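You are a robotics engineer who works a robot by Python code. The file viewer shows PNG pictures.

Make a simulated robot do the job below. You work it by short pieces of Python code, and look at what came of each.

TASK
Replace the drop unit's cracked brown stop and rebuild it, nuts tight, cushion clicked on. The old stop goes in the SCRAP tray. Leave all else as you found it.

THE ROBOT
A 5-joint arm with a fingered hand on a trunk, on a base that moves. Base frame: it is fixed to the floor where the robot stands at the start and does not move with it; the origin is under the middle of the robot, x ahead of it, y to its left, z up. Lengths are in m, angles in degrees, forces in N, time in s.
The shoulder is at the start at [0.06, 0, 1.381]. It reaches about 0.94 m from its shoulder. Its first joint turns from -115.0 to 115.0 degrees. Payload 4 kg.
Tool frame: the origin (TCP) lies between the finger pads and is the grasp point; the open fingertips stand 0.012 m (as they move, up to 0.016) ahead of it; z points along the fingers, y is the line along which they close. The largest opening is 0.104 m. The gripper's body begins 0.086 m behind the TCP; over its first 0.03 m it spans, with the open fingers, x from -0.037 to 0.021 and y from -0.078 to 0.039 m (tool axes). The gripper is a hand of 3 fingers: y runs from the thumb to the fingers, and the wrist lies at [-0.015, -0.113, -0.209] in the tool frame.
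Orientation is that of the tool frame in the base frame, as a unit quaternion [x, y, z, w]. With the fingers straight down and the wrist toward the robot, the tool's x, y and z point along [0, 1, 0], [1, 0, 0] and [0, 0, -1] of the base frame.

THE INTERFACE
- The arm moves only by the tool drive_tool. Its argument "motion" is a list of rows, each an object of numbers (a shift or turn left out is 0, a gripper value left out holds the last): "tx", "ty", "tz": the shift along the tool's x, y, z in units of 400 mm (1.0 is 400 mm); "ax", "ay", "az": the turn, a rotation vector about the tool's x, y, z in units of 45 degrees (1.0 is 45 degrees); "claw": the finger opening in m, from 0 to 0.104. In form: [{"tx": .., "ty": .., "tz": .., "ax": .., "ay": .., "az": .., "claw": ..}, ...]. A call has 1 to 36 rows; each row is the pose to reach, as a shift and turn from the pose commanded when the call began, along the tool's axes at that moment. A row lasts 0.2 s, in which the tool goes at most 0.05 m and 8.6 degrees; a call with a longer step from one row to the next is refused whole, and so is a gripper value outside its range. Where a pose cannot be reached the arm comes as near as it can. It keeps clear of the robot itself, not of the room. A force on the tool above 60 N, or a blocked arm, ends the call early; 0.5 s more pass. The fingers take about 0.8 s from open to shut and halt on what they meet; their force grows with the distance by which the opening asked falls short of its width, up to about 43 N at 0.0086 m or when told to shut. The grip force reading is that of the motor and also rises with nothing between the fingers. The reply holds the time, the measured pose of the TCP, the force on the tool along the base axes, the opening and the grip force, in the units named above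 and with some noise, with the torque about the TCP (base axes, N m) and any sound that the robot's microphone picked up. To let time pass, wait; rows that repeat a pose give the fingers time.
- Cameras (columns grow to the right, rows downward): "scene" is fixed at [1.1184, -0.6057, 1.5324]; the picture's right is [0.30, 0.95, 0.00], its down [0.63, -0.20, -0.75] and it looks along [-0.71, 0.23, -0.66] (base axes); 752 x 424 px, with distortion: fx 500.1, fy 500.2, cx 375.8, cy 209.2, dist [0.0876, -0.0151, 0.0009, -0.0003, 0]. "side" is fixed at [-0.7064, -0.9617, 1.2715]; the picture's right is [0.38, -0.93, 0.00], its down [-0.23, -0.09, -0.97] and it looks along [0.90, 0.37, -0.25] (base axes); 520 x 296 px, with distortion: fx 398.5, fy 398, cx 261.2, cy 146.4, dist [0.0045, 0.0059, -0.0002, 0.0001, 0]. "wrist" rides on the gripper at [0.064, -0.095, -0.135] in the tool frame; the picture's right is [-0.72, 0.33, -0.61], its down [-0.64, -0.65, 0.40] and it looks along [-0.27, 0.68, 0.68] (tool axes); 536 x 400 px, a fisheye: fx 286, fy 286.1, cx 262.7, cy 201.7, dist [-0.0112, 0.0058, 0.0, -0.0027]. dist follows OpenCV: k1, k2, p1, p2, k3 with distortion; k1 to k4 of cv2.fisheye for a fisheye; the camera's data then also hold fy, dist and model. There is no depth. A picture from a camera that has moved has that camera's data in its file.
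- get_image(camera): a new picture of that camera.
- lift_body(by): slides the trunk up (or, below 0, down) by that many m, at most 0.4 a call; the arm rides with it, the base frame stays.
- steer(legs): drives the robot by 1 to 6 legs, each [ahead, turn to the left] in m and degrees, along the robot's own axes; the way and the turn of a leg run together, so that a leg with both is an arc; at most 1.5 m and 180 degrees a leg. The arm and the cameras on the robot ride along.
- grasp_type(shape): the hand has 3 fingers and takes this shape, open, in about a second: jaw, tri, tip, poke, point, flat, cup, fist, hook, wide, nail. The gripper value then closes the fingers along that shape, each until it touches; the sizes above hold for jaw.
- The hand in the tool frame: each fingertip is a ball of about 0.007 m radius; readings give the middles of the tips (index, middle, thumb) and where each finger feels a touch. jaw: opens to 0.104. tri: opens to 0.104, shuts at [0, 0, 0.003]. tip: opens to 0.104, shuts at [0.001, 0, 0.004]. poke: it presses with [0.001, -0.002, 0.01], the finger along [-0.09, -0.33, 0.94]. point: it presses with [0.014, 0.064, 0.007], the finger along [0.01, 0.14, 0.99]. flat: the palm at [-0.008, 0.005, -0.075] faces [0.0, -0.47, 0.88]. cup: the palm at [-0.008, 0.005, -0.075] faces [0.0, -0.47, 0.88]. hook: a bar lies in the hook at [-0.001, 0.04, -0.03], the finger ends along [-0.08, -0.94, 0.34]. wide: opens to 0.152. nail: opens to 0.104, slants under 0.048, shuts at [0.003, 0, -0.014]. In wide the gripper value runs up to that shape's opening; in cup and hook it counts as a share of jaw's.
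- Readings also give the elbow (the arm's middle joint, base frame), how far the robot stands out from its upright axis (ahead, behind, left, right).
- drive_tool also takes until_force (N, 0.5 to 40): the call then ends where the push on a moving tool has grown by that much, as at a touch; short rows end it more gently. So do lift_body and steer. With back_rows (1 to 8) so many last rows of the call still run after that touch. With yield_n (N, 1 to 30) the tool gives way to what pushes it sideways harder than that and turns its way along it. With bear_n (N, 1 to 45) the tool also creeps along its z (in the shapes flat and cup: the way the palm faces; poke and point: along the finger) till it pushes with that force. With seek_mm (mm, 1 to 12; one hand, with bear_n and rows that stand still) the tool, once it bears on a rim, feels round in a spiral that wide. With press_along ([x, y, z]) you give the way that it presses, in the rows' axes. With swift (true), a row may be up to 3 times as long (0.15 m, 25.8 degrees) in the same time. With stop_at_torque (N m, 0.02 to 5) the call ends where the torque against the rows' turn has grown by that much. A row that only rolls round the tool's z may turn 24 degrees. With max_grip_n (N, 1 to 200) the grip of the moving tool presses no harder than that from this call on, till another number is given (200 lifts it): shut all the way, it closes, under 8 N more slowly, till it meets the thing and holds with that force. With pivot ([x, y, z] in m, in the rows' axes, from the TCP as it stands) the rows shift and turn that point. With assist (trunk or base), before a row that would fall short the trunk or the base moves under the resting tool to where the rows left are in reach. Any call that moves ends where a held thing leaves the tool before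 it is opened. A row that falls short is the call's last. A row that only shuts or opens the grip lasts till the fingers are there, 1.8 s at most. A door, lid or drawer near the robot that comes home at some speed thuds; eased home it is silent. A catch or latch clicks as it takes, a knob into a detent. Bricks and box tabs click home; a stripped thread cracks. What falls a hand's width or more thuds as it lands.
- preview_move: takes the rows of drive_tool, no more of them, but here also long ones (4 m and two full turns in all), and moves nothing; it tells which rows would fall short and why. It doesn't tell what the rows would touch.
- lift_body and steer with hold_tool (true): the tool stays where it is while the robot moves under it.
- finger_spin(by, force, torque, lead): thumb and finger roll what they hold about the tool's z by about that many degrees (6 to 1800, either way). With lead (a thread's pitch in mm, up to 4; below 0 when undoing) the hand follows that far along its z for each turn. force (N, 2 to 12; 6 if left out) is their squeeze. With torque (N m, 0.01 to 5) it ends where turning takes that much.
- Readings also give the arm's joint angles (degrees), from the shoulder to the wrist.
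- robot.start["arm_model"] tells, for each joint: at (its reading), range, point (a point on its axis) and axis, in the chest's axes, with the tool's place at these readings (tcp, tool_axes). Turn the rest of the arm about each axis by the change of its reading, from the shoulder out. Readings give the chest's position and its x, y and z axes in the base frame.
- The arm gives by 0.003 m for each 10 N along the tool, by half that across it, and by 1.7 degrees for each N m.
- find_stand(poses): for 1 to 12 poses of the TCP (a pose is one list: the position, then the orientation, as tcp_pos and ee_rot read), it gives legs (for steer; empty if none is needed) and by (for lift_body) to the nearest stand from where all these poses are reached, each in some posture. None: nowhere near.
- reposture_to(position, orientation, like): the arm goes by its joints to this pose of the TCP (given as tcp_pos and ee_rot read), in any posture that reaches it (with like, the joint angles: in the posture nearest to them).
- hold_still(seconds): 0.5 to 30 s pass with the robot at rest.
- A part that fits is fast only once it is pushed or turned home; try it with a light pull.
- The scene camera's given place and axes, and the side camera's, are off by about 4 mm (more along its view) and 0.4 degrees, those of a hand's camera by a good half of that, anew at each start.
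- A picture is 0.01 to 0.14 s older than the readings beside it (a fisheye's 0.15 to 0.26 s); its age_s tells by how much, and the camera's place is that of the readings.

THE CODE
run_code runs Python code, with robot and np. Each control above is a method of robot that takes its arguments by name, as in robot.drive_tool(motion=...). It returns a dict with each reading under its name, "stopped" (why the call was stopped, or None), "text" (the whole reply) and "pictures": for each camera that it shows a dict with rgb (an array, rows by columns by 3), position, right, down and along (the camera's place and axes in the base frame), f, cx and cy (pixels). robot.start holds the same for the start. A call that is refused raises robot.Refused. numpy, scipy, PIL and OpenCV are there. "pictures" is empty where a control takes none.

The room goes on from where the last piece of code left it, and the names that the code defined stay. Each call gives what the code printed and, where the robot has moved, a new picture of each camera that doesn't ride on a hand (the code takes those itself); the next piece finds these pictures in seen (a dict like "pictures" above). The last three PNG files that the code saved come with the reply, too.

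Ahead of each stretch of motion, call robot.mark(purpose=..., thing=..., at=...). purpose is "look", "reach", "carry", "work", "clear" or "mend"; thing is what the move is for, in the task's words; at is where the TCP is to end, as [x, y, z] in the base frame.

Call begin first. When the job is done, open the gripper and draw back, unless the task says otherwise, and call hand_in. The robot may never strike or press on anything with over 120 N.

Request:
begin()

```text
The code runs in /workdir/runs/start0.
t: 0.0
tcp_pos: [0.2962, -0.1407, 0.9531]
ee_rot: [0.884, 0.467, 0.0, -0.001]
wrist_force: [-0.2, 0.9, -0.1]
torque: [0.01, 0.02, -0.03]
gripper_width: 0.1036
grasp_force: 0.0
shape: jaw
fingertips: [[0.0063, 0.0581, 0.0035], [-0.0108, 0.059, 0.0044], [0.0004, -0.0593, 0.002]]
joint angles: [33.9, 67.1, 0.0, 146.7, 0.0, -70.8, 0.4]
elbow: [0.3304, -0.1834, 1.4789]
trunk travel left (down, up): [-0.894, 0.096]
robot x, y, heading: [0.0004, 0.0051, 0.1]
stands out: [0.415, 0.286, 0.326, 0.326]
chest position: [-0.0005, 0.0003, 1.3796]
chest axes: [[1.0, 0.0, 0.0], [0.0, 1.0, 0.0], [0.0, 0.0, 1.0]]
at 0 s; pictures: scene, side
```

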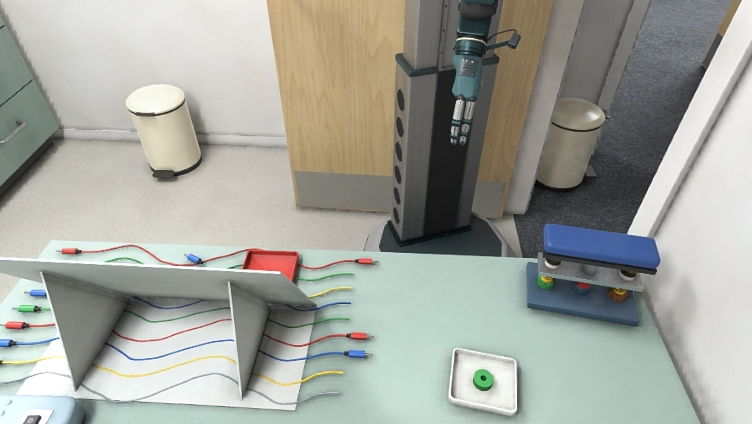

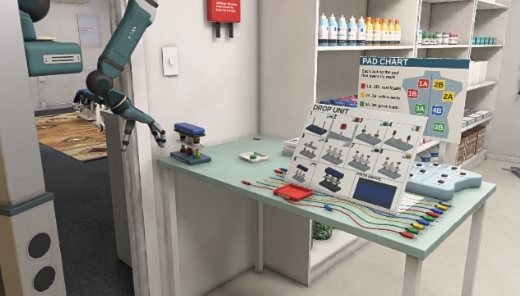

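```python
from PIL import Image
import cv2, json
print(robot.start.keys())
print(robot.start['arm_model'])
P={}
for c in ['scene','side','wrist']:
    r=robot.get_image(camera=c)
    P[c]=r['pictures'][c]
    print({k:v for k,v in P[c].items() if k!='rgb'})
def crop(p,box,s,name):
    a=p['rgb'] if isinstance(p,dict) else p
    im=Image.fromarray(a).crop(box); im=im.resize((int(im.width*s),int(im.height*s)),Image.BICUBIC); im.save(name)
crop(P['scene'],(430,200,690,424),4.5,'a.png')
crop(P['side'],(260,50,480,230),6,'b.png')
crop(P['wrist'],(0,0,536,400),2,'c.png')
```

```text
dict_keys(['stopped', 'text', 't', 'tcp_pos', 'ee_rot', 'wrist_force', 'torque', 'gripper_width', 'grasp_force', 'shape', 'fingertips', 'joint angles', 'elbow', 'trunk travel left (down, up)', 'robot x, y, heading', 'stands out', 'chest position', 'chest axes', 'pictures', 'arm_model'])
{'at': [33.92, 67.08, 0.0, 146.68, 0.0, -70.76, 0.38], 'range': [[-112.0, 112.0], [-18.0, 155.0], [0.0, 0.0], [2.0, 147.0], [0.0, 0.0], [-115.0, 115.0], [-172.0, 172.0]], 'point': [[0.06, 0.0, -0.0999], [0.06, 0.0, 0.0001], [0.1378, -0.0523, 0.0397], [0.3314, -0.1826, 0.0978], [0.3049, -0.1647, -0.0173], [0.1937, -0.0899, -0.2178], [0.2286, -0.1134, -0.2737]], 'axis': [[0.0, 0.0, -1.0], [0.5581, 0.8298, 0.0], [0.0, 0.0, 0.0], [0.5581, 0.8298, 0.0], [0.0, 0.0, 0.0], [0.5581, 0.8298, 0.0], [0.4994, -0.3358, -0.7986]], 'slides': [False, False, False, False, False, False, False], 'tcp': [0.2965, -0.1406, -0.427], 'tool_axes': [[0.5624, 0.8268, 0.004], [0.8268, -0.5624, 0.0], [0.0023, 0.0033, -1.0]]}
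{'position': array([ 1.1184, -0.6057,  1.5324]), 'right': array([0.3036, 0.9528, 0.    ]), 'down': array([ 0.6314, -0.2012, -0.7489]), 'along': array([-0.7136,  0.2274, -0.6627]), 'f': 500.1, 'cx': 375.8, 'cy': 209.2, 'fy': 500.2, 'dist': array([ 0.0876, -0.0151,  0.0009, -0.0003,  0.    ]), 'model': 'radial', 'age_s': 0.052}
{'position': array([-0.7064, -0.9617,  1.2715]), 'right': array([ 0.3779, -0.9258,  0.    ]), 'down': array([-0.2289, -0.0934, -0.969 ]), 'along': array([ 0.8971,  0.3662, -0.2473]), 'f': 398.5, 'cx': 261.2, 'cy': 146.4, 'fy': 398.0, 'dist': array([ 0.0045,  0.0059, -0.0002,  0.0001,  0.    ]), 'model': 'radial', 'age_s': 0.038}
{'position': array([ 0.2531, -0.0348,  1.0888]), 'right': array([-0.139 , -0.7804,  0.6097]), 'down': array([-0.8992, -0.1584, -0.4078]), 'along': array([ 0.4148, -0.6049, -0.6797]), 'f': 286.0, 'cx': 262.7, 'cy': 201.7, 'fy': 286.1, 'dist': array([-0.0112,  0.0058,  0.    , -0.0027]), 'model': 'fisheye', 'age_s': 0.221}
at 0 s; pictures: a.png, b.png, c.png
```

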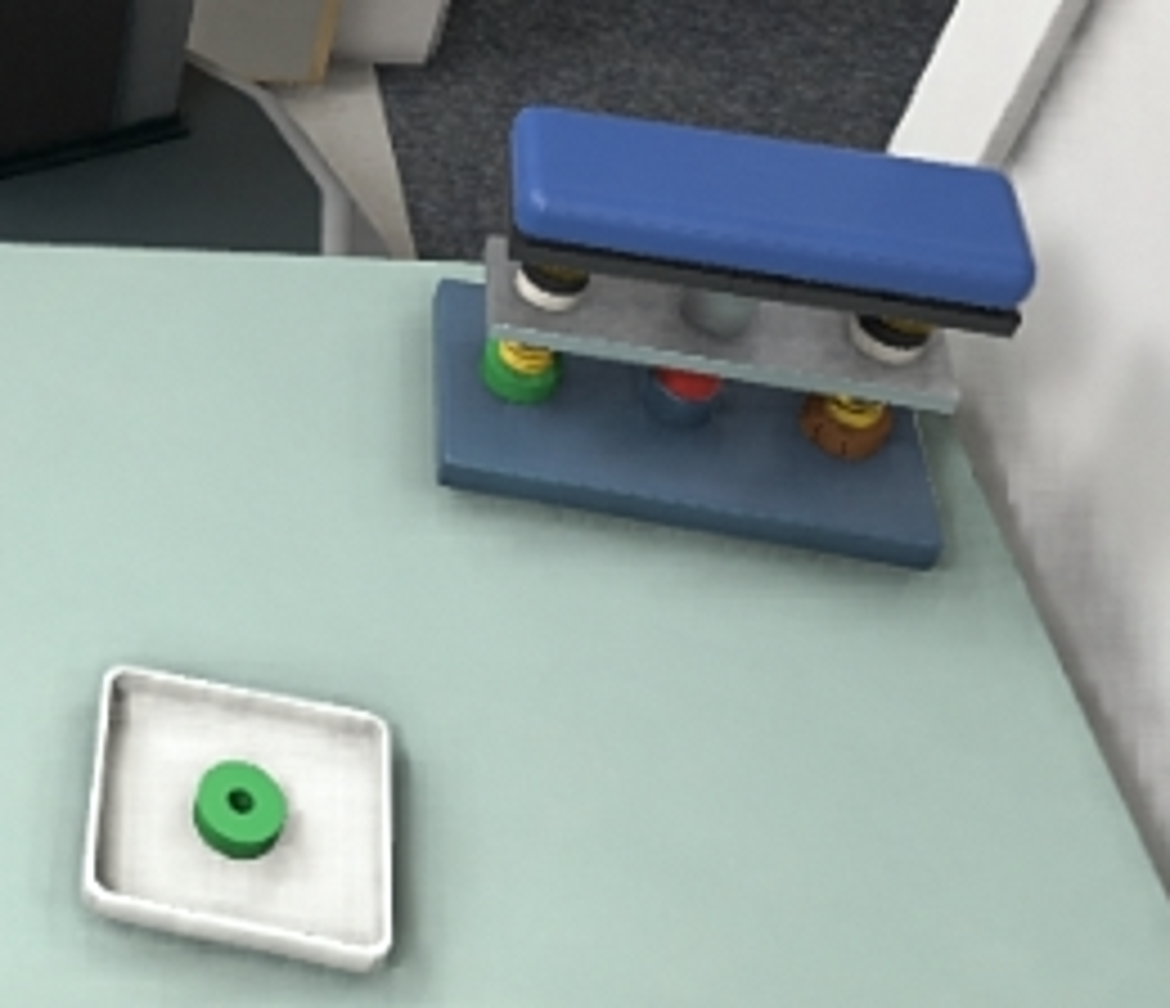

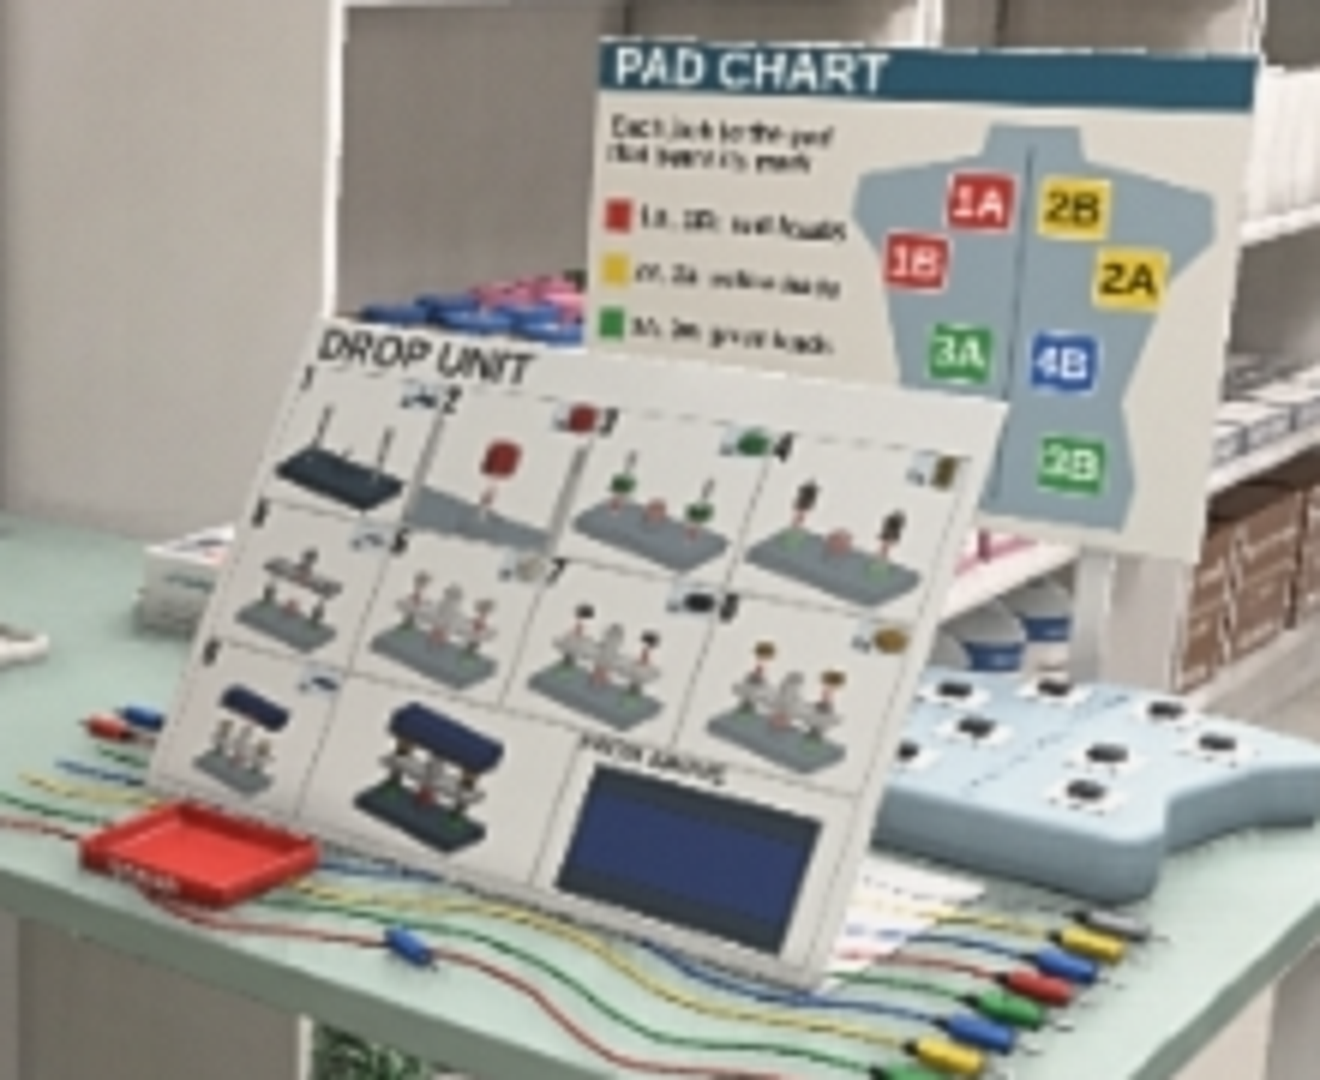

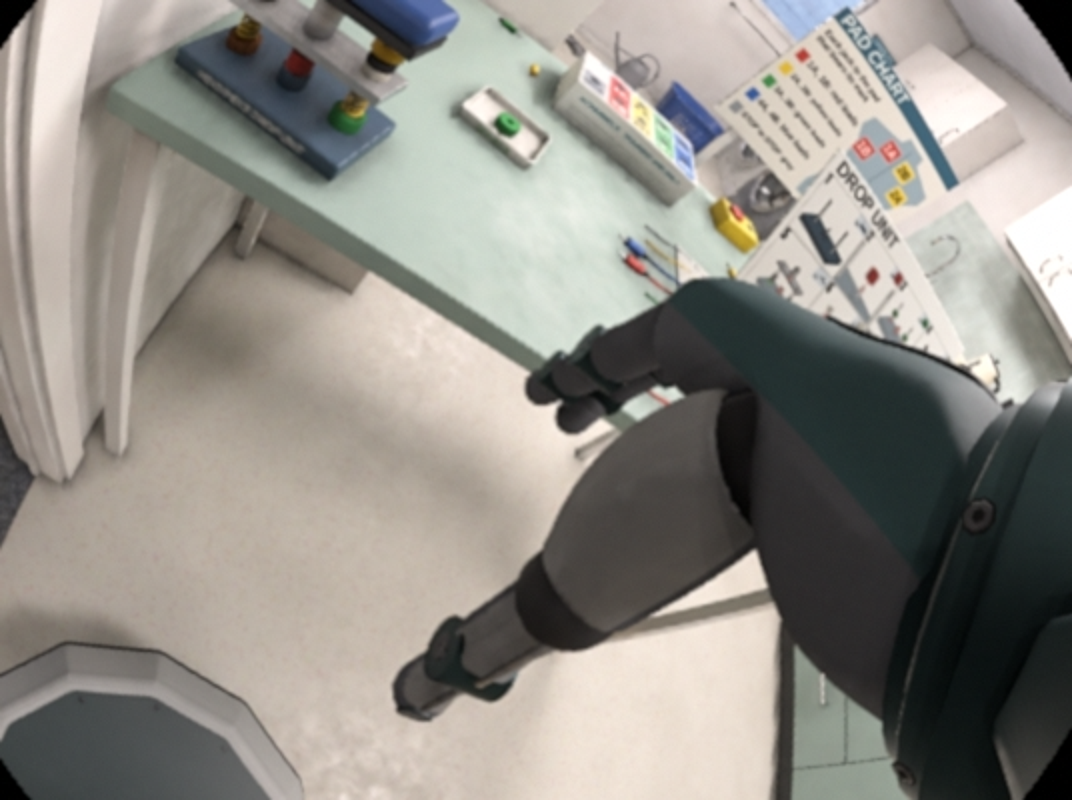

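```python
def avg(c,n=8):
    L=[robot.get_image(camera=c)['pictures'][c] for i in range(n)]
    p=dict(L[-1]); p['rgb']=np.clip(np.mean([l['rgb'].astype(float) for l in L],0)+.5,0,255).astype(np.uint8); return p
def crop(p,box,s,name):
    a=p['rgb'] if isinstance(p,dict) else p
    im=Image.fromarray(a).crop(box); im=im.resize((int(im.width*s),int(im.height*s)),Image.LANCZOS); im.save(name)
P={c:avg(c) for c in ['scene','side','wrist']}
crop(P['scene'],(515,215,675,335),8,'a.png')
crop(P['side'],(155,110,235,175),14,'b.png')
crop(P['wrist'],(70,0,250,110),7,'c.png')
```

```text
at 0 s; pictures: a.png, b.png, c.png
```

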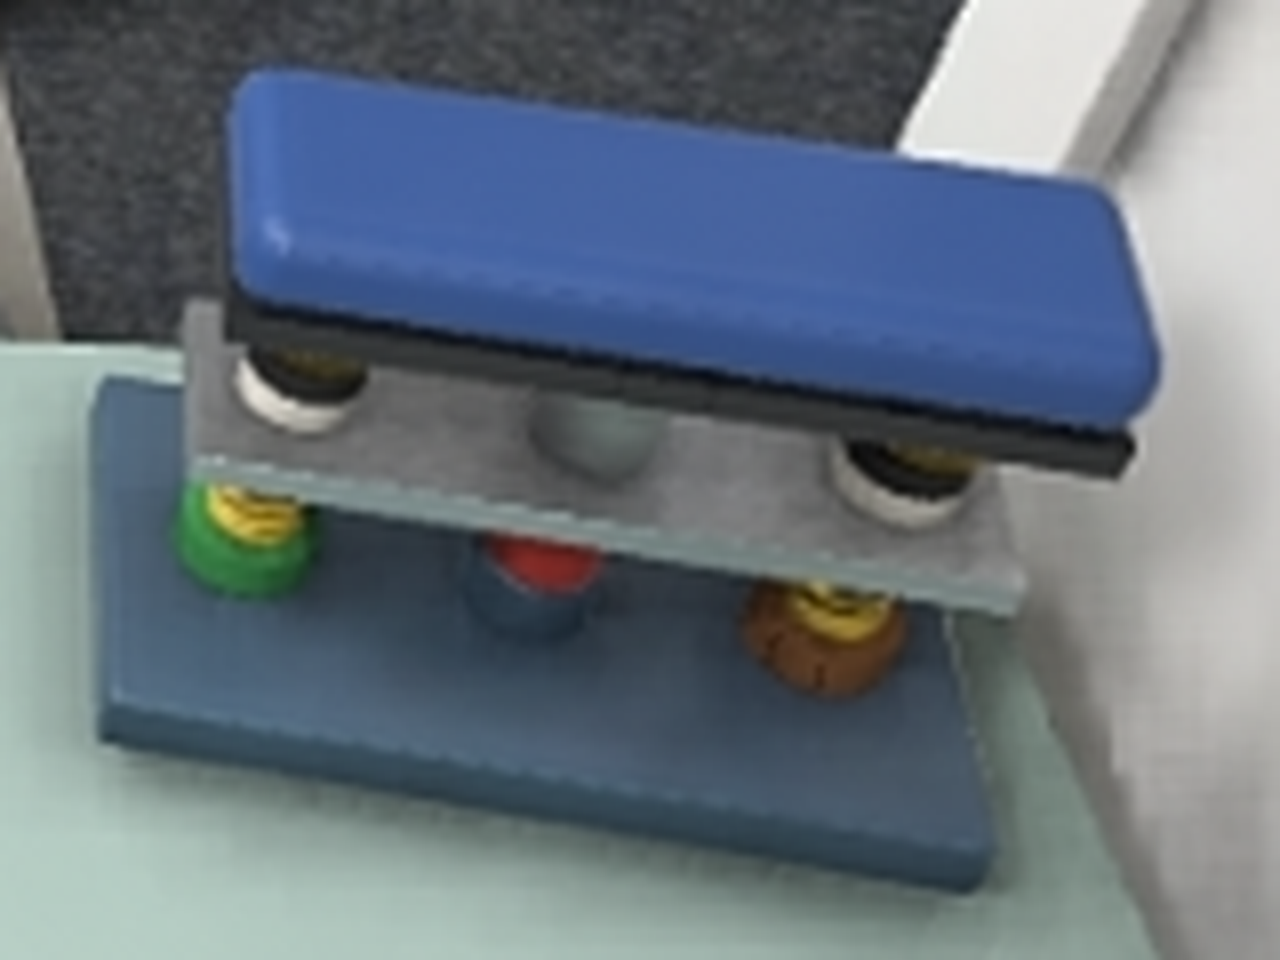

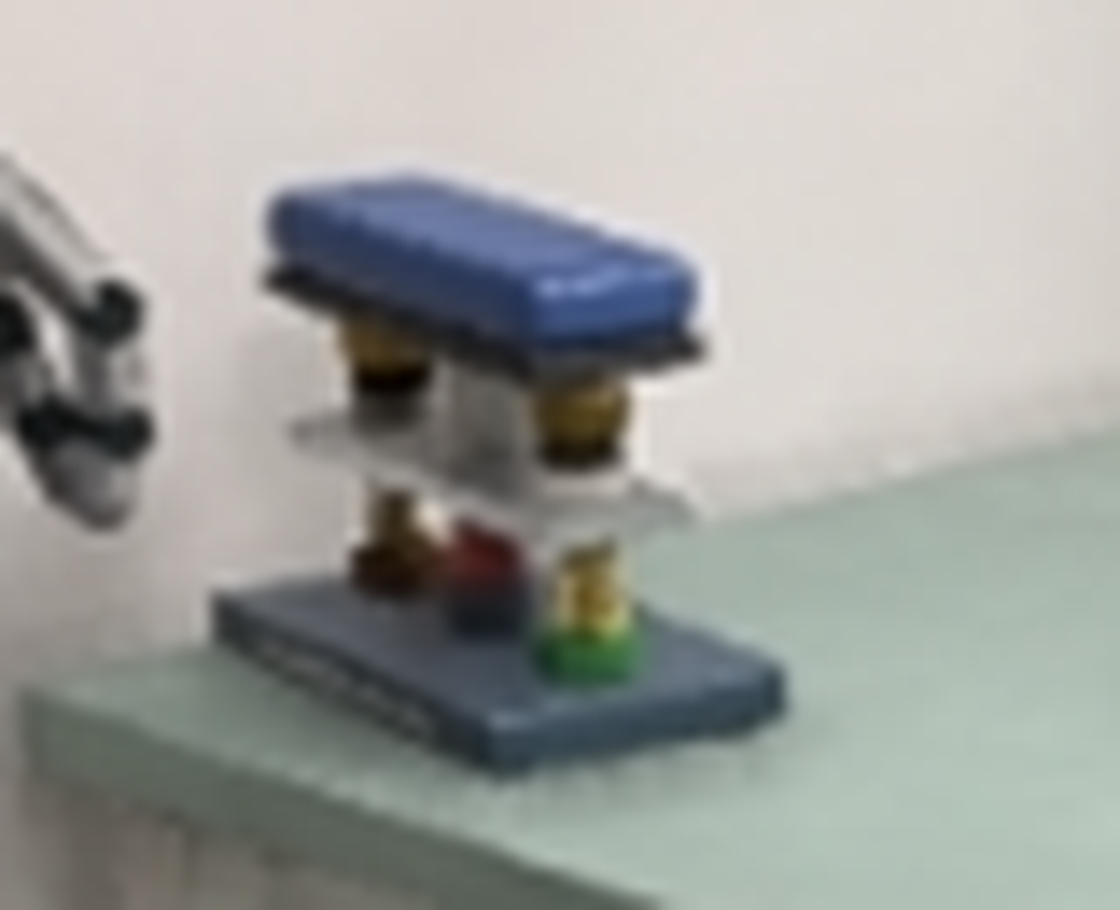

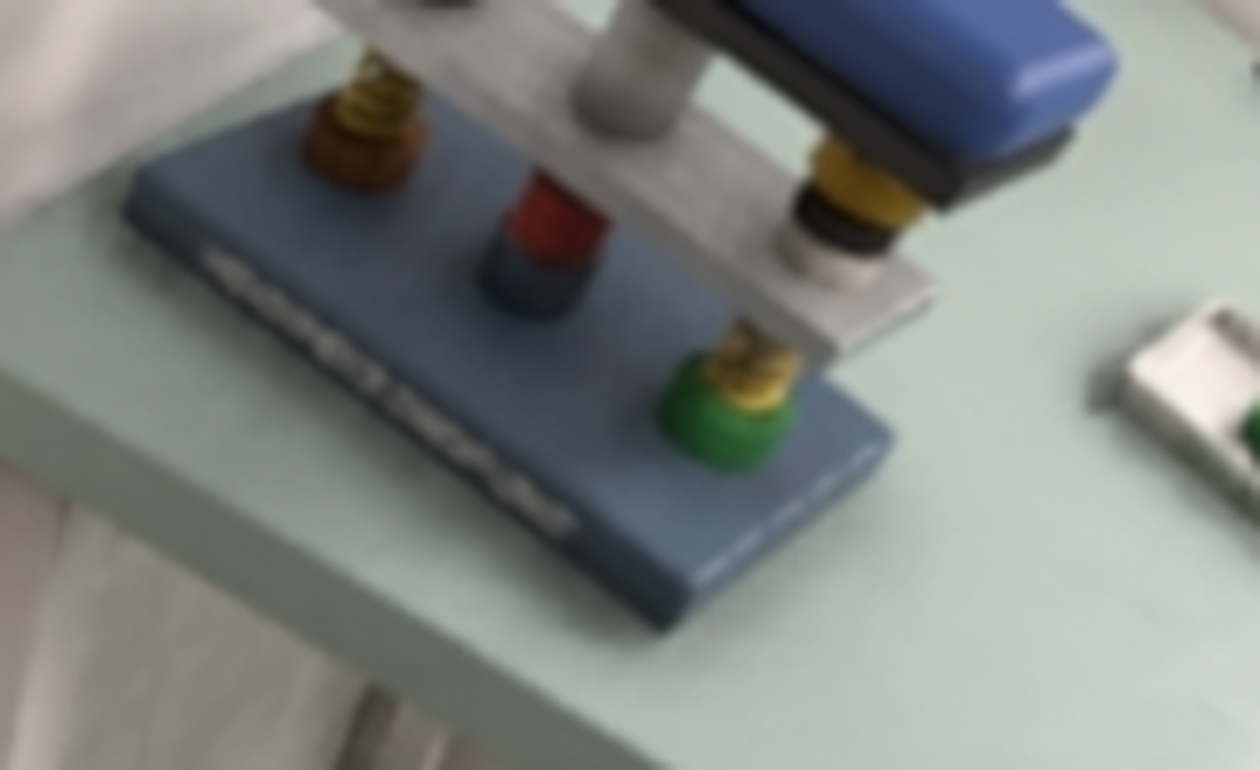

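```python
from scipy.spatial.transform import Rotation as Rot
from scipy.optimize import least_squares
np.set_printoptions(precision=4,suppress=True,linewidth=160)
def camR(p):
    M=np.array([p['right'],p['down'],p['along']],float)
    U,S,Vt=np.linalg.svd(M); return U@Vt
def proj(p,X):
    X=np.atleast_2d(np.array(X,float)); Y=(X-p['position'])@camR(p).T
    d=p['dist']
    if p['model']=='fisheye':
        r=np.hypot(Y[:,0],Y[:,1]); th=np.arctan2(r,Y[:,2]); td=th*(1+d[0]*th**2+d[1]*th**4+d[2]*th**6+d[3]*th**8)
        x=Y[:,0]/r*td; y=Y[:,1]/r*td
    else:
        a=Y[:,0]/Y[:,2]; b=Y[:,1]/Y[:,2]; r2=a*a+b*b; k=1+d[0]*r2+d[1]*r2**2+d[4]*r2**3
        x=a*k+2*d[2]*a*b+d[3]*(r2+2*a*a); y=b*k+d[2]*(r2+2*b*b)+2*d[3]*a*b
    return np.c_[p['f']*x+p['cx'],p['fy']*y+p['cy']]
def ray(p,uv):
    K=np.array([[p['f'],0,p['cx']],[0,p['fy'],p['cy']],[0,0,1]]); uv=np.array(uv,float).reshape(1,1,2)
    if p['model']=='fisheye': n=cv2.fisheye.undistortPoints(uv,K,np.array(p['dist'],float))[0,0]
    else: n=cv2.undistortPoints(uv,K,np.array(p['dist'],float))[0,0]
    v=camR(p).T@np.r_[n,1]; return v/np.linalg.norm(v)
def onz(p,uv,z):
    v=ray(p,uv); return p['position']+v*(z-p['position'][2])/v[2]
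def tri(obs):
    A=np.zeros((3,3));b=np.zeros(3)
    for p,uv in obs:
        v=ray(p,uv); M=np.eye(3)-np.outer(v,v); A+=M; b+=M@p['position']
    X=np.linalg.solve(A,b); return X,[ (proj(p,X)[0]-uv).round(1).tolist() for p,uv in obs]
def Z(box,s): return lambda u,v:(box[0]+u/s-.5,box[1]+v/s-.5)
zs=Z((515,215),8); zd=Z((155,110),14); zw=Z((70,0),7)
S,D,W=P['scene'],P['side'],P['wrist']
pts={'base top near-right(-x,-y)':[(S,zs(105,380)),(D,zd(497,730)),(W,zw(692,585))],
'base top far-right':[(S,zs(108,697)),(D,zd(785,665)),(W,zw(893,432))],
'base top near-left':[(D,zd(213,598)),(W,zw(135,175))],
'base bottom far-right':[(S,zs(102,743)),(D,zd(785,712))],
'base bottom near-right':[(W,zw(665,632)),(D,zd(497,775))],
'plate top near-right':[(S,zs(188,300)),(W,zw(838,345))],
'plate top far-right':[(S,zs(194,460)),(W,zw(935,287)),(D,zd(695,505))],
'green':[(S,zs(248,535)),(D,zd(588,655)),(W,zw(728,410))],
'brown':[(S,zs(826,630)),(D,zd(395,570)),(W,zw(365,140))],
'cushion board bottom far right':[(S,zs(226,340)),(D,zd(705,355)),(W,zw(1070,148))],
'cushion top far right':[(S,zs(277,235)),(D,zd(680,265)),(W,zw(1100,50))],
'newstop':[(S,(483,379)),(D,(253,156)),(W,(254,61.5))],
}
for k,o in pts.items(): print(k,*tri(o))
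crop(P['side'],(265,95,425,220),8,'a.png')
crop(P['scene'],(200,230,560,424),3.5,'b.png')
crop(P['wrist'],(200,0,520,200),4,'c.png')
```

```text
base top near-right(-x,-y) [ 0.5846 -0.13    0.8213] [[1.1, -0.3], [-0.2, 0.7], [2.0, -0.5]]
base top far-right [ 0.6675 -0.1773  0.8222] [[1.9, -0.9], [0.0, 1.0], [2.0, -0.6]]
base top near-left [0.6648 0.0216 0.8246] [[-0.4, 0.6], [1.4, -1.4]]
base bottom far-right [ 0.6693 -0.1785  0.8099] [[1.2, -1.3], [0.6, 0.5]]
base bottom near-right [ 0.5842 -0.1286  0.8082] [[1.4, -1.4], [-0.5, 0.6]]
plate top near-right [ 0.6076 -0.1349  0.8727] [[0.9, -0.1], [0.6, 0.7]]
plate top far-right [ 0.65   -0.1588  0.874 ] [[1.3, -0.5], [1.8, -0.5], [-0.1, 0.7]]
green [ 0.6397 -0.1288  0.8286] [[0.9, -1.0], [0.2, 0.7], [0.7, -0.7]]
brown [ 0.6995 -0.0247  0.8289] [[0.7, -1.1], [0.3, 0.7], [0.4, -0.8]]
cushion board bottom far right [ 0.6528 -0.1643  0.918 ] [[1.0, -1.2], [0.4, 0.8], [0.7, -0.8]]
cushion top far right [ 0.6507 -0.1569  0.9435] [[1.4, -0.7], [0.0, 1.0], [1.9, -0.8]]
newstop [ 0.7734 -0.3203  0.8143] [[0.5, -0.5], [-0.0, 0.9], [1.0, -1.2]]
at 0 s; pictures: a.png, b.png, c.png
```

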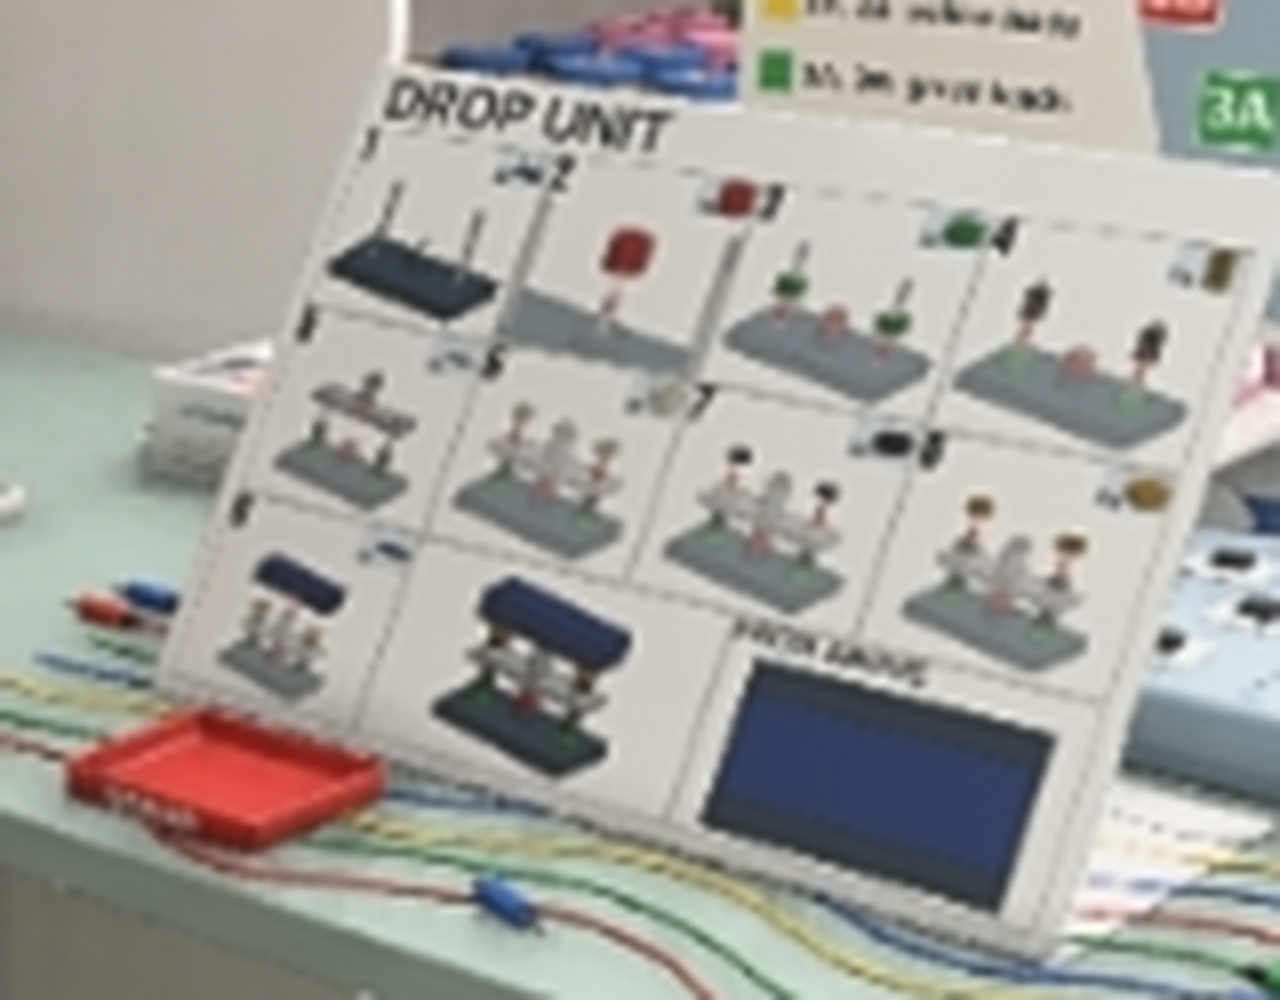

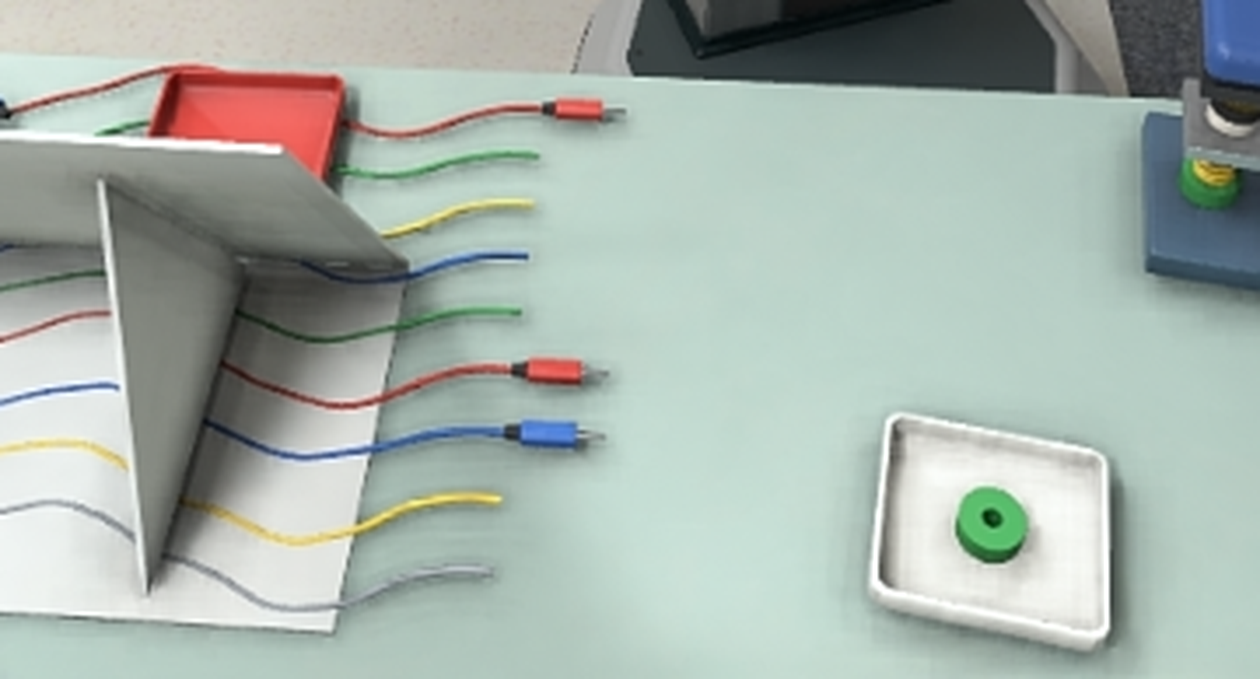

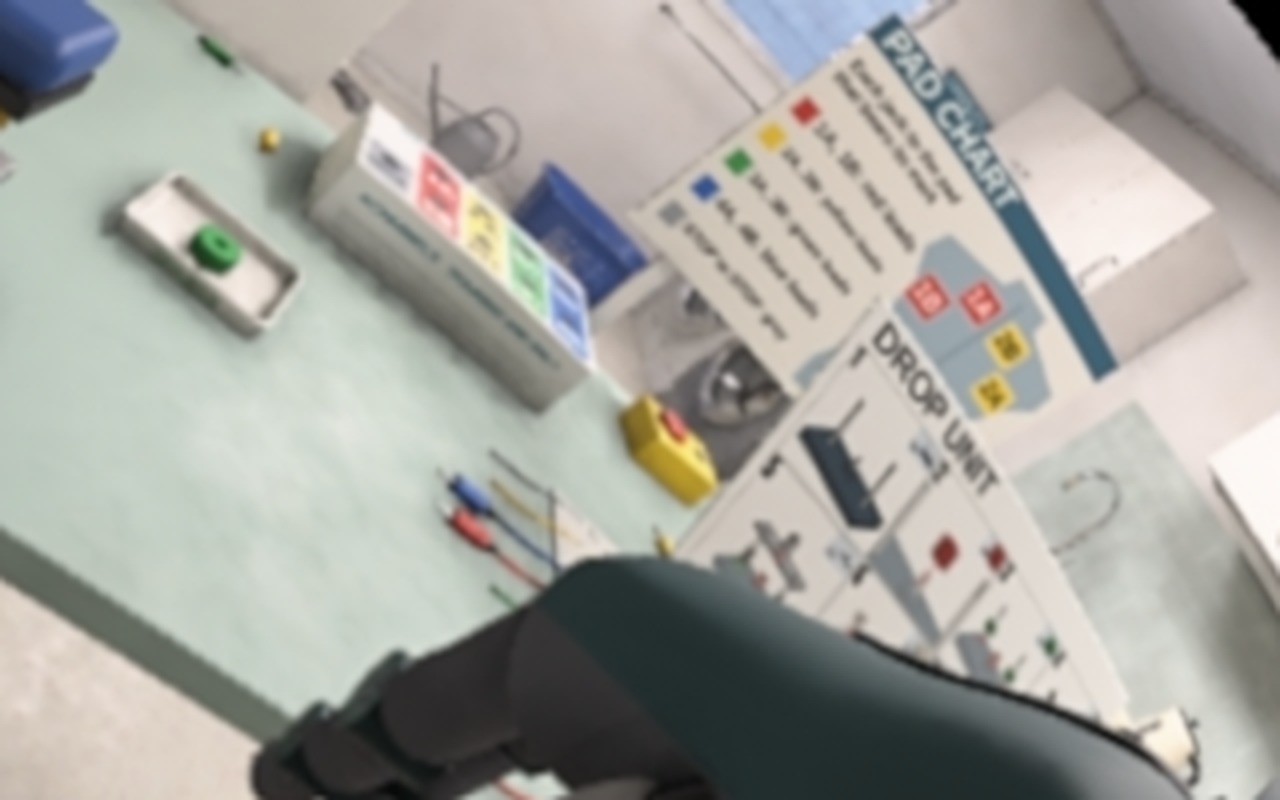

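```python
zt=0.806
for k,uv in {'edge L':(50,240),'edge mid':(380,252),'edge R':(525,258),'wall edge1':(646,291),'wall edge2':(700,422),'plug1':(378,262),'plug2':(372,337),'plug3':(372,355),'board corner':(316,306),'wt1':(453,352),'wt2':(517,363),'wt3':(514,416),'wt4':(448,402)}.items(): print(k,onz(S,uv,zt))
zb=Z((200,230),3.5); za=Z((265,95),8)
print('scrap',tri([(S,zb(343,77)),(D,za(68,765))]),tri([(S,zb(167,70)),(D,za(255,820))]))
for uv in [za(68,765),za(255,820),za(385,768),za(205,712)]: print(onz(D,uv,0.822))
print('board top', tri([(S,zb(280,148)),(D,za(392,63))]))
print('table corner',tri([(D,zd(25,690)),(W,(54,45))]))
print('floor pts',[onz(S,uv,0) for uv in [(297,207),(503,222),(524,215),(520,260),(60,138),(285,147)]])
print('floor W',[onz(W,uv,0) for uv in [(32,240),(20,235),(60,227),(122,128),(0,270),(40,325),(150,390)]])
print('door frame',tri([(S,(643,257)),(D,(152,120))]))
crop(P['side'],(0,0,520,296),2.5,'a.png')
crop(P['scene'],(0,0,752,424),1.8,'b.png')
```

```text
edge L [ 0.2271 -1.0015  0.806 ]
edge mid [ 0.4616 -0.3876  0.806 ]
edge R [ 0.5624 -0.1216  0.806 ]
wall edge1 [0.6976 0.0423 0.806 ]
wall edge2 [ 0.9172 -0.0522  0.806 ]
plug1 [ 0.486  -0.3997  0.806 ]
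plug2 [ 0.6452 -0.4617  0.806 ]
plug3 [ 0.6778 -0.4718  0.806 ]
board corner [ 0.5529 -0.5379  0.806 ]
wt1 [ 0.7125 -0.343   0.806 ]
wt2 [ 0.7608 -0.2532  0.806 ]
wt3 [ 0.8359 -0.3019  0.806 ]
wt4 [ 0.7882 -0.3859  0.806 ]
scrap (array([ 0.4221, -0.5435,  0.8192]), [[0.7, -0.5], [0.5, 0.2]]) (array([ 0.3882, -0.6341,  0.8213]), [[1.6, -0.8], [1.1, 0.3]])
[ 0.4159 -0.5442  0.822 ]
[ 0.3873 -0.6309  0.822 ]
[ 0.4604 -0.6621  0.822 ]
[ 0.4962 -0.5752  0.822 ]
board top (array([ 0.6942, -0.5939,  1.0697]), [[-0.2, 0.1], [-0.1, -0.0]])
table corner (array([0.6207, 0.0606, 0.8031]), [[-0.6, 0.5], [1.7, -1.6]])
floor pts [array([-0.6573, -0.4233,  0.    ]), array([-0.2769,  0.4358,  0.    ]), array([-0.2902,  0.5481,  0.    ]), array([-0.0508,  0.3903,  0.    ]), array([-1.5853, -1.5035,  0.    ]), array([-1.1583, -0.3905,  0.    ])]
floor W [array([0.5675, 0.1176, 0.    ]), array([0.5786, 0.169 , 0.    ]), array([0.6341, 0.0118, 0.    ]), array([ 1.1637, -0.1907,  0.    ]), array([0.44  , 0.2329, 0.    ]), array([0.2687, 0.0692, 0.    ]), array([ 0.0349, -0.3206,  0.    ])]
door frame (array([0.6623, 0.0535, 0.9237]), [[18.6, -27.1], [9.3, 9.6]])
at 0 s; pictures: a.png, b.png
```

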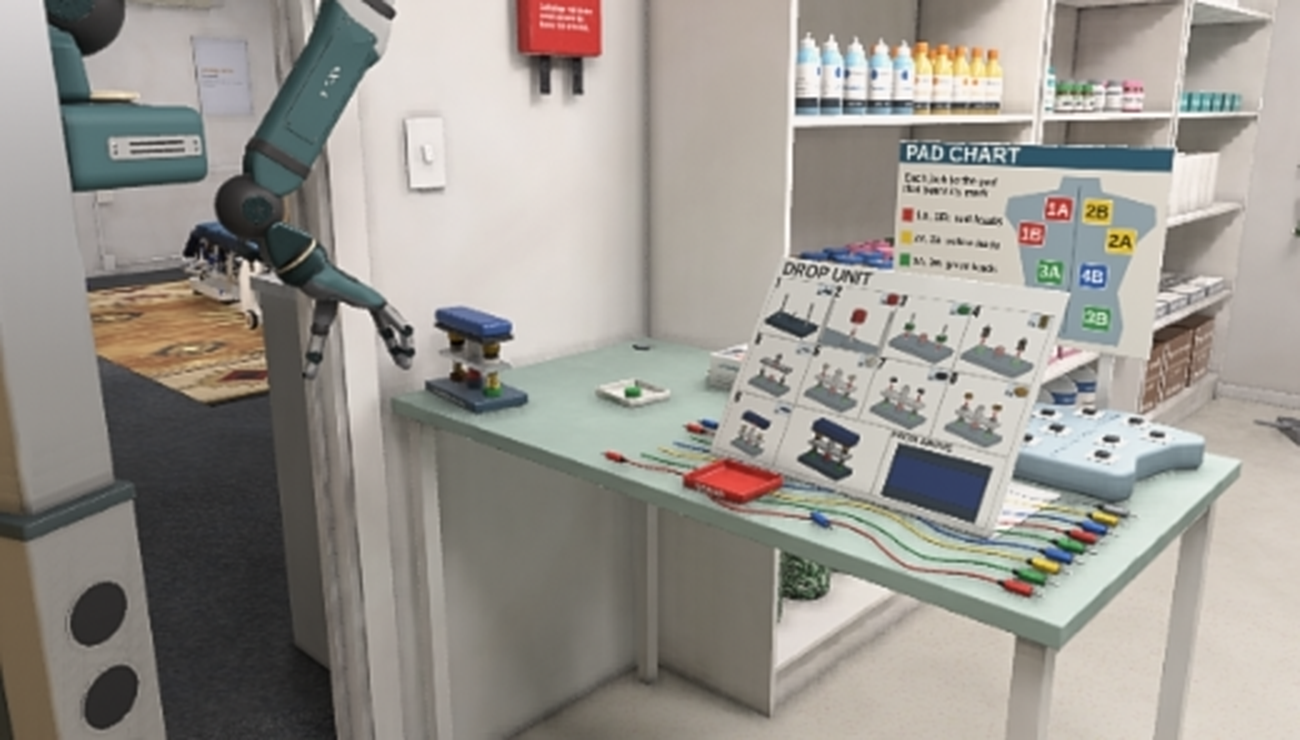

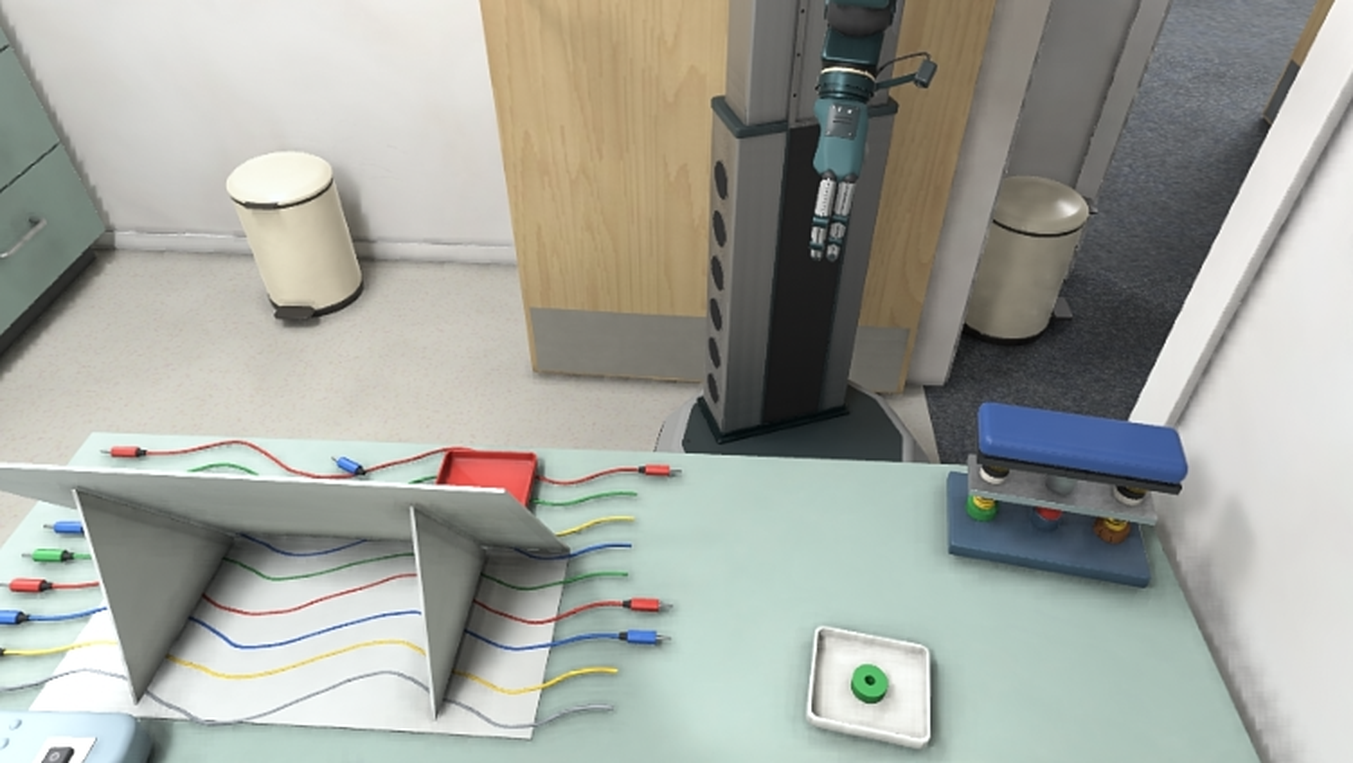

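```python
import time
r=robot.get_image(camera='wrist'); print(r.keys()); print(r['text'])
L=[robot.get_image(camera='wrist') for i in range(10)]
print(np.array([l['pictures']['wrist']['position'] for l in L]))
print(np.array([l['pictures']['wrist']['along'] for l in L]))
print(robot.start['text'])
print([m for m in dir(robot) if not m.startswith('_')])
```

```text
dict_keys(['stopped', 'text', 'taken', 'pictures'])
taken
[[ 0.2531 -0.0348  1.0888]
 [ 0.2531 -0.0348  1.0888]
 [ 0.2531 -0.0348  1.0888]
 [ 0.2531 -0.0348  1.0888]
 [ 0.2531 -0.0348  1.0888]
 [ 0.2531 -0.0348  1.0888]
 [ 0.2531 -0.0348  1.0888]
 [ 0.2531 -0.0348  1.0888]
 [ 0.2531 -0.0348  1.0888]
 [ 0.2531 -0.0348  1.0888]]
[[ 0.4148 -0.6049 -0.6797]
 [ 0.4148 -0.6049 -0.6797]
 [ 0.4148 -0.6049 -0.6797]
 [ 0.4148 -0.6049 -0.6797]
 [ 0.4148 -0.6049 -0.6797]
 [ 0.4148 -0.6049 -0.6797]
 [ 0.4148 -0.6049 -0.6797]
 [ 0.4148 -0.6049 -0.6797]
 [ 0.4148 -0.6049 -0.6797]
 [ 0.4148 -0.6049 -0.6797]]
t: 0.0
tcp_pos: [0.2962, -0.1407, 0.9531]
ee_rot: [0.884, 0.467, 0.0, -0.001]
wrist_force: [-0.2, 0.9, -0.1]
torque: [0.01, 0.02, -0.03]
gripper_width: 0.1036
grasp_force: 0.0
shape: jaw
fingertips: [[0.0063, 0.0581, 0.0035], [-0.0108, 0.059, 0.0044], [0.0004, -0.0593, 0.002]]
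joint angles: [33.9, 67.1, 0.0, 146.7, 0.0, -70.8, 0.4]
elbow: [0.3304, -0.1834, 1.4789]
trunk travel left (down, up): [-0.894, 0.096]
robot x, y, heading: [0.0004, 0.0051, 0.1]
stands out: [0.415, 0.286, 0.326, 0.326]
chest position: [-0.0005, 0.0003, 1.3796]
chest axes: [[1.0, 0.0, 0.0], [0.0, 1.0, 0.0], [0.0, 0.0, 1.0]]
['Refused', 'start']
at 0 s; pictures: none, as the robot has not moved
```

```python
R0=Rot.from_matrix(np.array([[0,1,0],[1,0,0],[0,0,-1.]]).T)
AM=robot.start['arm_model']; TA=np.array(AM['tool_axes'])
AX=TA@np.array(AM['axis'][6]); AX/=np.linalg.norm(AX)
WR=TA@(np.array(AM['point'][5])-np.array(AM['tcp']))
print(AX,WR)
AX=np.array([0,AX[1],AX[2]]); AX/=np.linalg.norm(AX)
SH=np.array([0.06,0.])
def ori(p,pitch=0,roll=0):
    p=np.array(p,float); psi=np.arctan2(p[1]-SH[1],p[0]-SH[0])
    for i in range(12):
        R=Rot.from_euler('z',psi)*Rot.from_euler('y',pitch,degrees=True)*R0*Rot.from_rotvec(AX*np.radians(roll))
        w=p+R.apply(WR); e=np.arctan2(w[1]-SH[1],w[0]-SH[0])-psi
        psi+=e*np.hypot(*(w[:2]-SH))/np.hypot(*(p[:2]-SH))
    return R
def head(v): return np.degrees(np.arctan2(v[1],v[0]))
print(ori([0.2962,-0.1407,0.9531]).as_quat())
a,b=onz(S,zs(108,697),0.821),onz(S,zs(985,850),0.821); print('base',a,b,head(b-a),np.linalg.norm(b-a))
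a,b=onz(S,zs(194,460),0.873),onz(S,zs(1022,582),0.873); print('plate',a,b,head(b-a),np.linalg.norm(b-a))
a,b=onz(S,zs(226,340),0.918),onz(S,zs(1120,478),0.918); print('board',a,b,head(b-a),np.linalg.norm(b-a))
a,b=onz(W,zw(940,212),0.918),onz(W,zw(1070,148),0.918); print('board w',a,b,head(b-a),np.linalg.norm(b-a))
a,b=onz(W,zw(665,632),0.807),onz(W,zw(125,212),0.807); print('base W',a,b,head(b-a),np.linalg.norm(b-a))
def solve_y(p,h):
    def f(q):
        y=ori(p,*q).apply([0,1,0]); return [head(y)-h,y[2]*57.3]
    return least_squares(f,[0,0]).x
C=np.array([0.6696,-0.0768,0.93]); q=solve_y(C,-29.5); print(q,ori(C,*q).as_matrix())
```

```text
[0.     0.6018 0.7987] [-0.0151 -0.1135 -0.2093]
[0.8826 0.4701 0.     0.    ]
base [ 0.6675 -0.1808  0.821 ] [ 0.7551 -0.0281  0.821 ] 60.14086828944747 0.17610688344116218
plate [ 0.6496 -0.1609  0.873 ] [ 0.7281 -0.0177  0.873 ] 61.25664903302077 0.16328730316503734
board [ 0.6547 -0.1673  0.918 ] [ 0.7382 -0.0219  0.918 ] 60.136535193182745 0.1677032495023658
board w [ 0.5939 -0.1317  0.918 ] [ 0.6487 -0.1628  0.918 ] -29.596050079480886 0.06302538818406837
base W [ 0.5815 -0.127   0.807 ] [0.6707 0.0235 0.807 ] 59.32434176739918 0.1749993464264238
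[-2.7219 24.9124] [[ 0.4742  0.8704  0.1325]
 [ 0.8382 -0.4924  0.2343]
 [ 0.2692 -0.     -0.9631]]
at 0 s; pictures: none, as the robot has not moved
```

```python
class St: pass
st=St(); st.p=np.array(robot.start['tcp_pos'],float); st.R=Rot.from_quat(robot.start['ee_rot']); st.pr=np.array([0.,0.4]); st.claw=0.104; st.r=robot.start
st.R=ori(st.p,*st.pr)
LOG=[]; VIEWS={}
def mkrow(p,R,claw=None):
    d=st.R.inv().apply(p-st.p)/0.4; a=np.degrees((st.R.inv()*R).as_rotvec())/45
    row=dict(tx=float(d[0]),ty=float(d[1]),tz=float(d[2]),ax=float(a[0]),ay=float(a[1]),az=float(a[2]))
    if claw is not None: row['claw']=float(np.clip(claw,0,0.104))
    return row
def rep(r,full=False):
    st.r=r; LOG.append({k:v for k,v in r.items() if k!='pictures'})
    Rm=Rot.from_quat(r['ee_rot'])
    print('t',r['t'],'tcp',np.array(r['tcp_pos']),'d(mm)',((np.array(r['tcp_pos'])-st.p)*1000).round(1),'dR',np.degrees((Rm*st.R.inv()).as_rotvec()).round(1),'F',r['wrist_force'],'T',r['torque'],'w',r['gripper_width'],'g',r['grasp_force'],'stop',r['stopped'])
    known=('t:','tcp_pos','ee_rot','wrist_force','torque:','gripper_width','grasp_force','shape','joint angles','elbow','trunk travel','robot x','stands out','chest ')
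    for l in r['text'].split('\n'):
        if full or not l.startswith(known): print('   ',l)
def plan(wps,v=0.2,rad=0.04,vend=None,wmax=35.):
    # wps: list of (pos, (pitch,roll) or None); rounded corners, eased ends
    Q=[np.r_[st.p,st.pr]]
    for w in wps:
        if len(w)==2: Q.append(np.r_[w[0],w[1]])
        else: Q.append(np.r_[w,Q[-1][3:]])
    Q=np.array(Q,float); k=v/wmax; Wt=np.array([1,1,1,k,k]); pts=[Q[0]]
    for i in range(1,len(Q)-1):
        a=Q[i-1]-Q[i]; b=Q[i+1]-Q[i]; la=np.linalg.norm(a*Wt); lb=np.linalg.norm(b*Wt)
        rr=rad[i-1] if hasattr(rad,'__len__') else rad
        ra=min(rr,la*(0.5 if i>1 else 0.95)); rb=min(rr,lb*(0.5 if i<len(Q)-2 else 0.95))
        A=Q[i]+a/la*ra; B=Q[i]+b/lb*rb
        for t in np.linspace(0,1,12): pts.append((1-t)**2*A+2*t*(1-t)*Q[i]+t*t*B)
    pts.append(Q[-1]); pts=np.array(pts)
    s=np.r_[0,np.cumsum(np.linalg.norm(np.diff(pts,axis=0)*Wt,axis=1))]; Lg=s[-1]
    if Lg<1e-6: return [Q[-1]]
    ss=np.linspace(0,Lg,400); acc=0.35
    vv=np.minimum(v,np.minimum(np.sqrt(0.03**2+2*acc*ss),np.sqrt((vend or 0.02)**2+2*acc*0.7*(Lg-ss))))
    tt=np.r_[0,np.cumsum(np.diff(ss)/((vv[1:]+vv[:-1])/2))]; n=max(1,int(np.ceil(tt[-1]/0.2)))
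    sq=np.interp(np.linspace(0,tt[-1],n+1)[1:],tt,ss)
    return [np.array([np.interp(x,s,pts[:,j]) for j in range(5)]) for x in sq]
def run(qs,claws=None,preview=False,sync=None,**kw):
    rows=[mkrow(q[:3],ori(q[:3],q[3],q[4]),None if claws is None else claws[i]) for i,q in enumerate(qs)]
    if preview: print(len(rows),robot.preview_move(motion=rows)['text']); return
    r=robot.drive_tool(motion=rows,**kw)
    q=qs[-1]; st.p=np.array(q[:3]); st.pr=np.array(q[3:]); st.R=ori(st.p,*st.pr)
    if claws is not None and claws[-1] is not None: st.claw=claws[-1]
    rep(r)
    if sync or (sync is None and (r['stopped'] or 'bear_n' in kw)): resync()
    return r
def resync():
    r=st.r; F=np.array(r['wrist_force'],float); st.p=np.array(r['tcp_pos'],float)
    if np.linalg.norm(F)>2.5: st.p=st.p-F*np.array([.00015,.00015,.0003])
    st.R=ori(st.p,*st.pr)
def go(wps,claw=None,v=0.2,rad=0.04,cspan=(0,1),vend=None,**kw):
    qs=plan(wps,v,rad,vend); n=len(qs); cl=None
    if claw is not None:
        cl=[st.claw+(claw-st.claw)*np.clip(((i+1)/n-cspan[0])/(cspan[1]-cspan[0]),0,1) for i in range(n)]
    return run(qs,cl,**kw)
def snap(name,n=4,cams=('wrist',)):
    VIEWS[name]={c:avg(c,n) for c in cams}; VIEWS[name]['r']=LOG[-1] if LOG else robot.start; VIEWS[name]['cmd']=(st.p.copy(),st.R)
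    return VIEWS[name][cams[0]]
VIEWS['start']=dict(P); VIEWS['start']['r']=robot.start
qC=solve_y(C,-29.8); RC=ori(C,*qC); zC=RC.apply([0,0,1])
pre=C-0.07*zC
go([([0.50,-0.115,1.02],qC*0.7),(pre,qC)],preview=True)
robot.mark(purpose='reach',thing='cushion',at=C.tolist())
go([([0.38,-0.135,1.01],qC*0.3),([0.53,-0.115,1.02],qC*0.75)],rad=0.08)
w=snap('v1',cams=('wrist','scene','side')); crop(w,(0,0,536,400),2.4,'a.png')
```

```text
13 every row is in reach
fingertips at the last pose, as now bent (base frame): [[0.713, -0.117, 0.997], [0.706, -0.132, 0.991], [0.61, -0.062, 0.996]]
t 2.5 tcp [ 0.5306 -0.1159  1.0209] d(mm) [ 0.6 -0.9  0.9] dR [-0.2  0.1  0.1] F [0.5, -0.4, 0.2] T [0.02, 0.01, -0.02] w 0.1036 g 0.1 stop None
    fingertips: [[0.0063, 0.0581, 0.0035], [-0.0108, 0.059, 0.0044], [0.0004, -0.0593, 0.002]]
    joints allow a turn about the tool's z of: [0.0, 0.0]
at 2 s; pictures: scene, side, a.png
```

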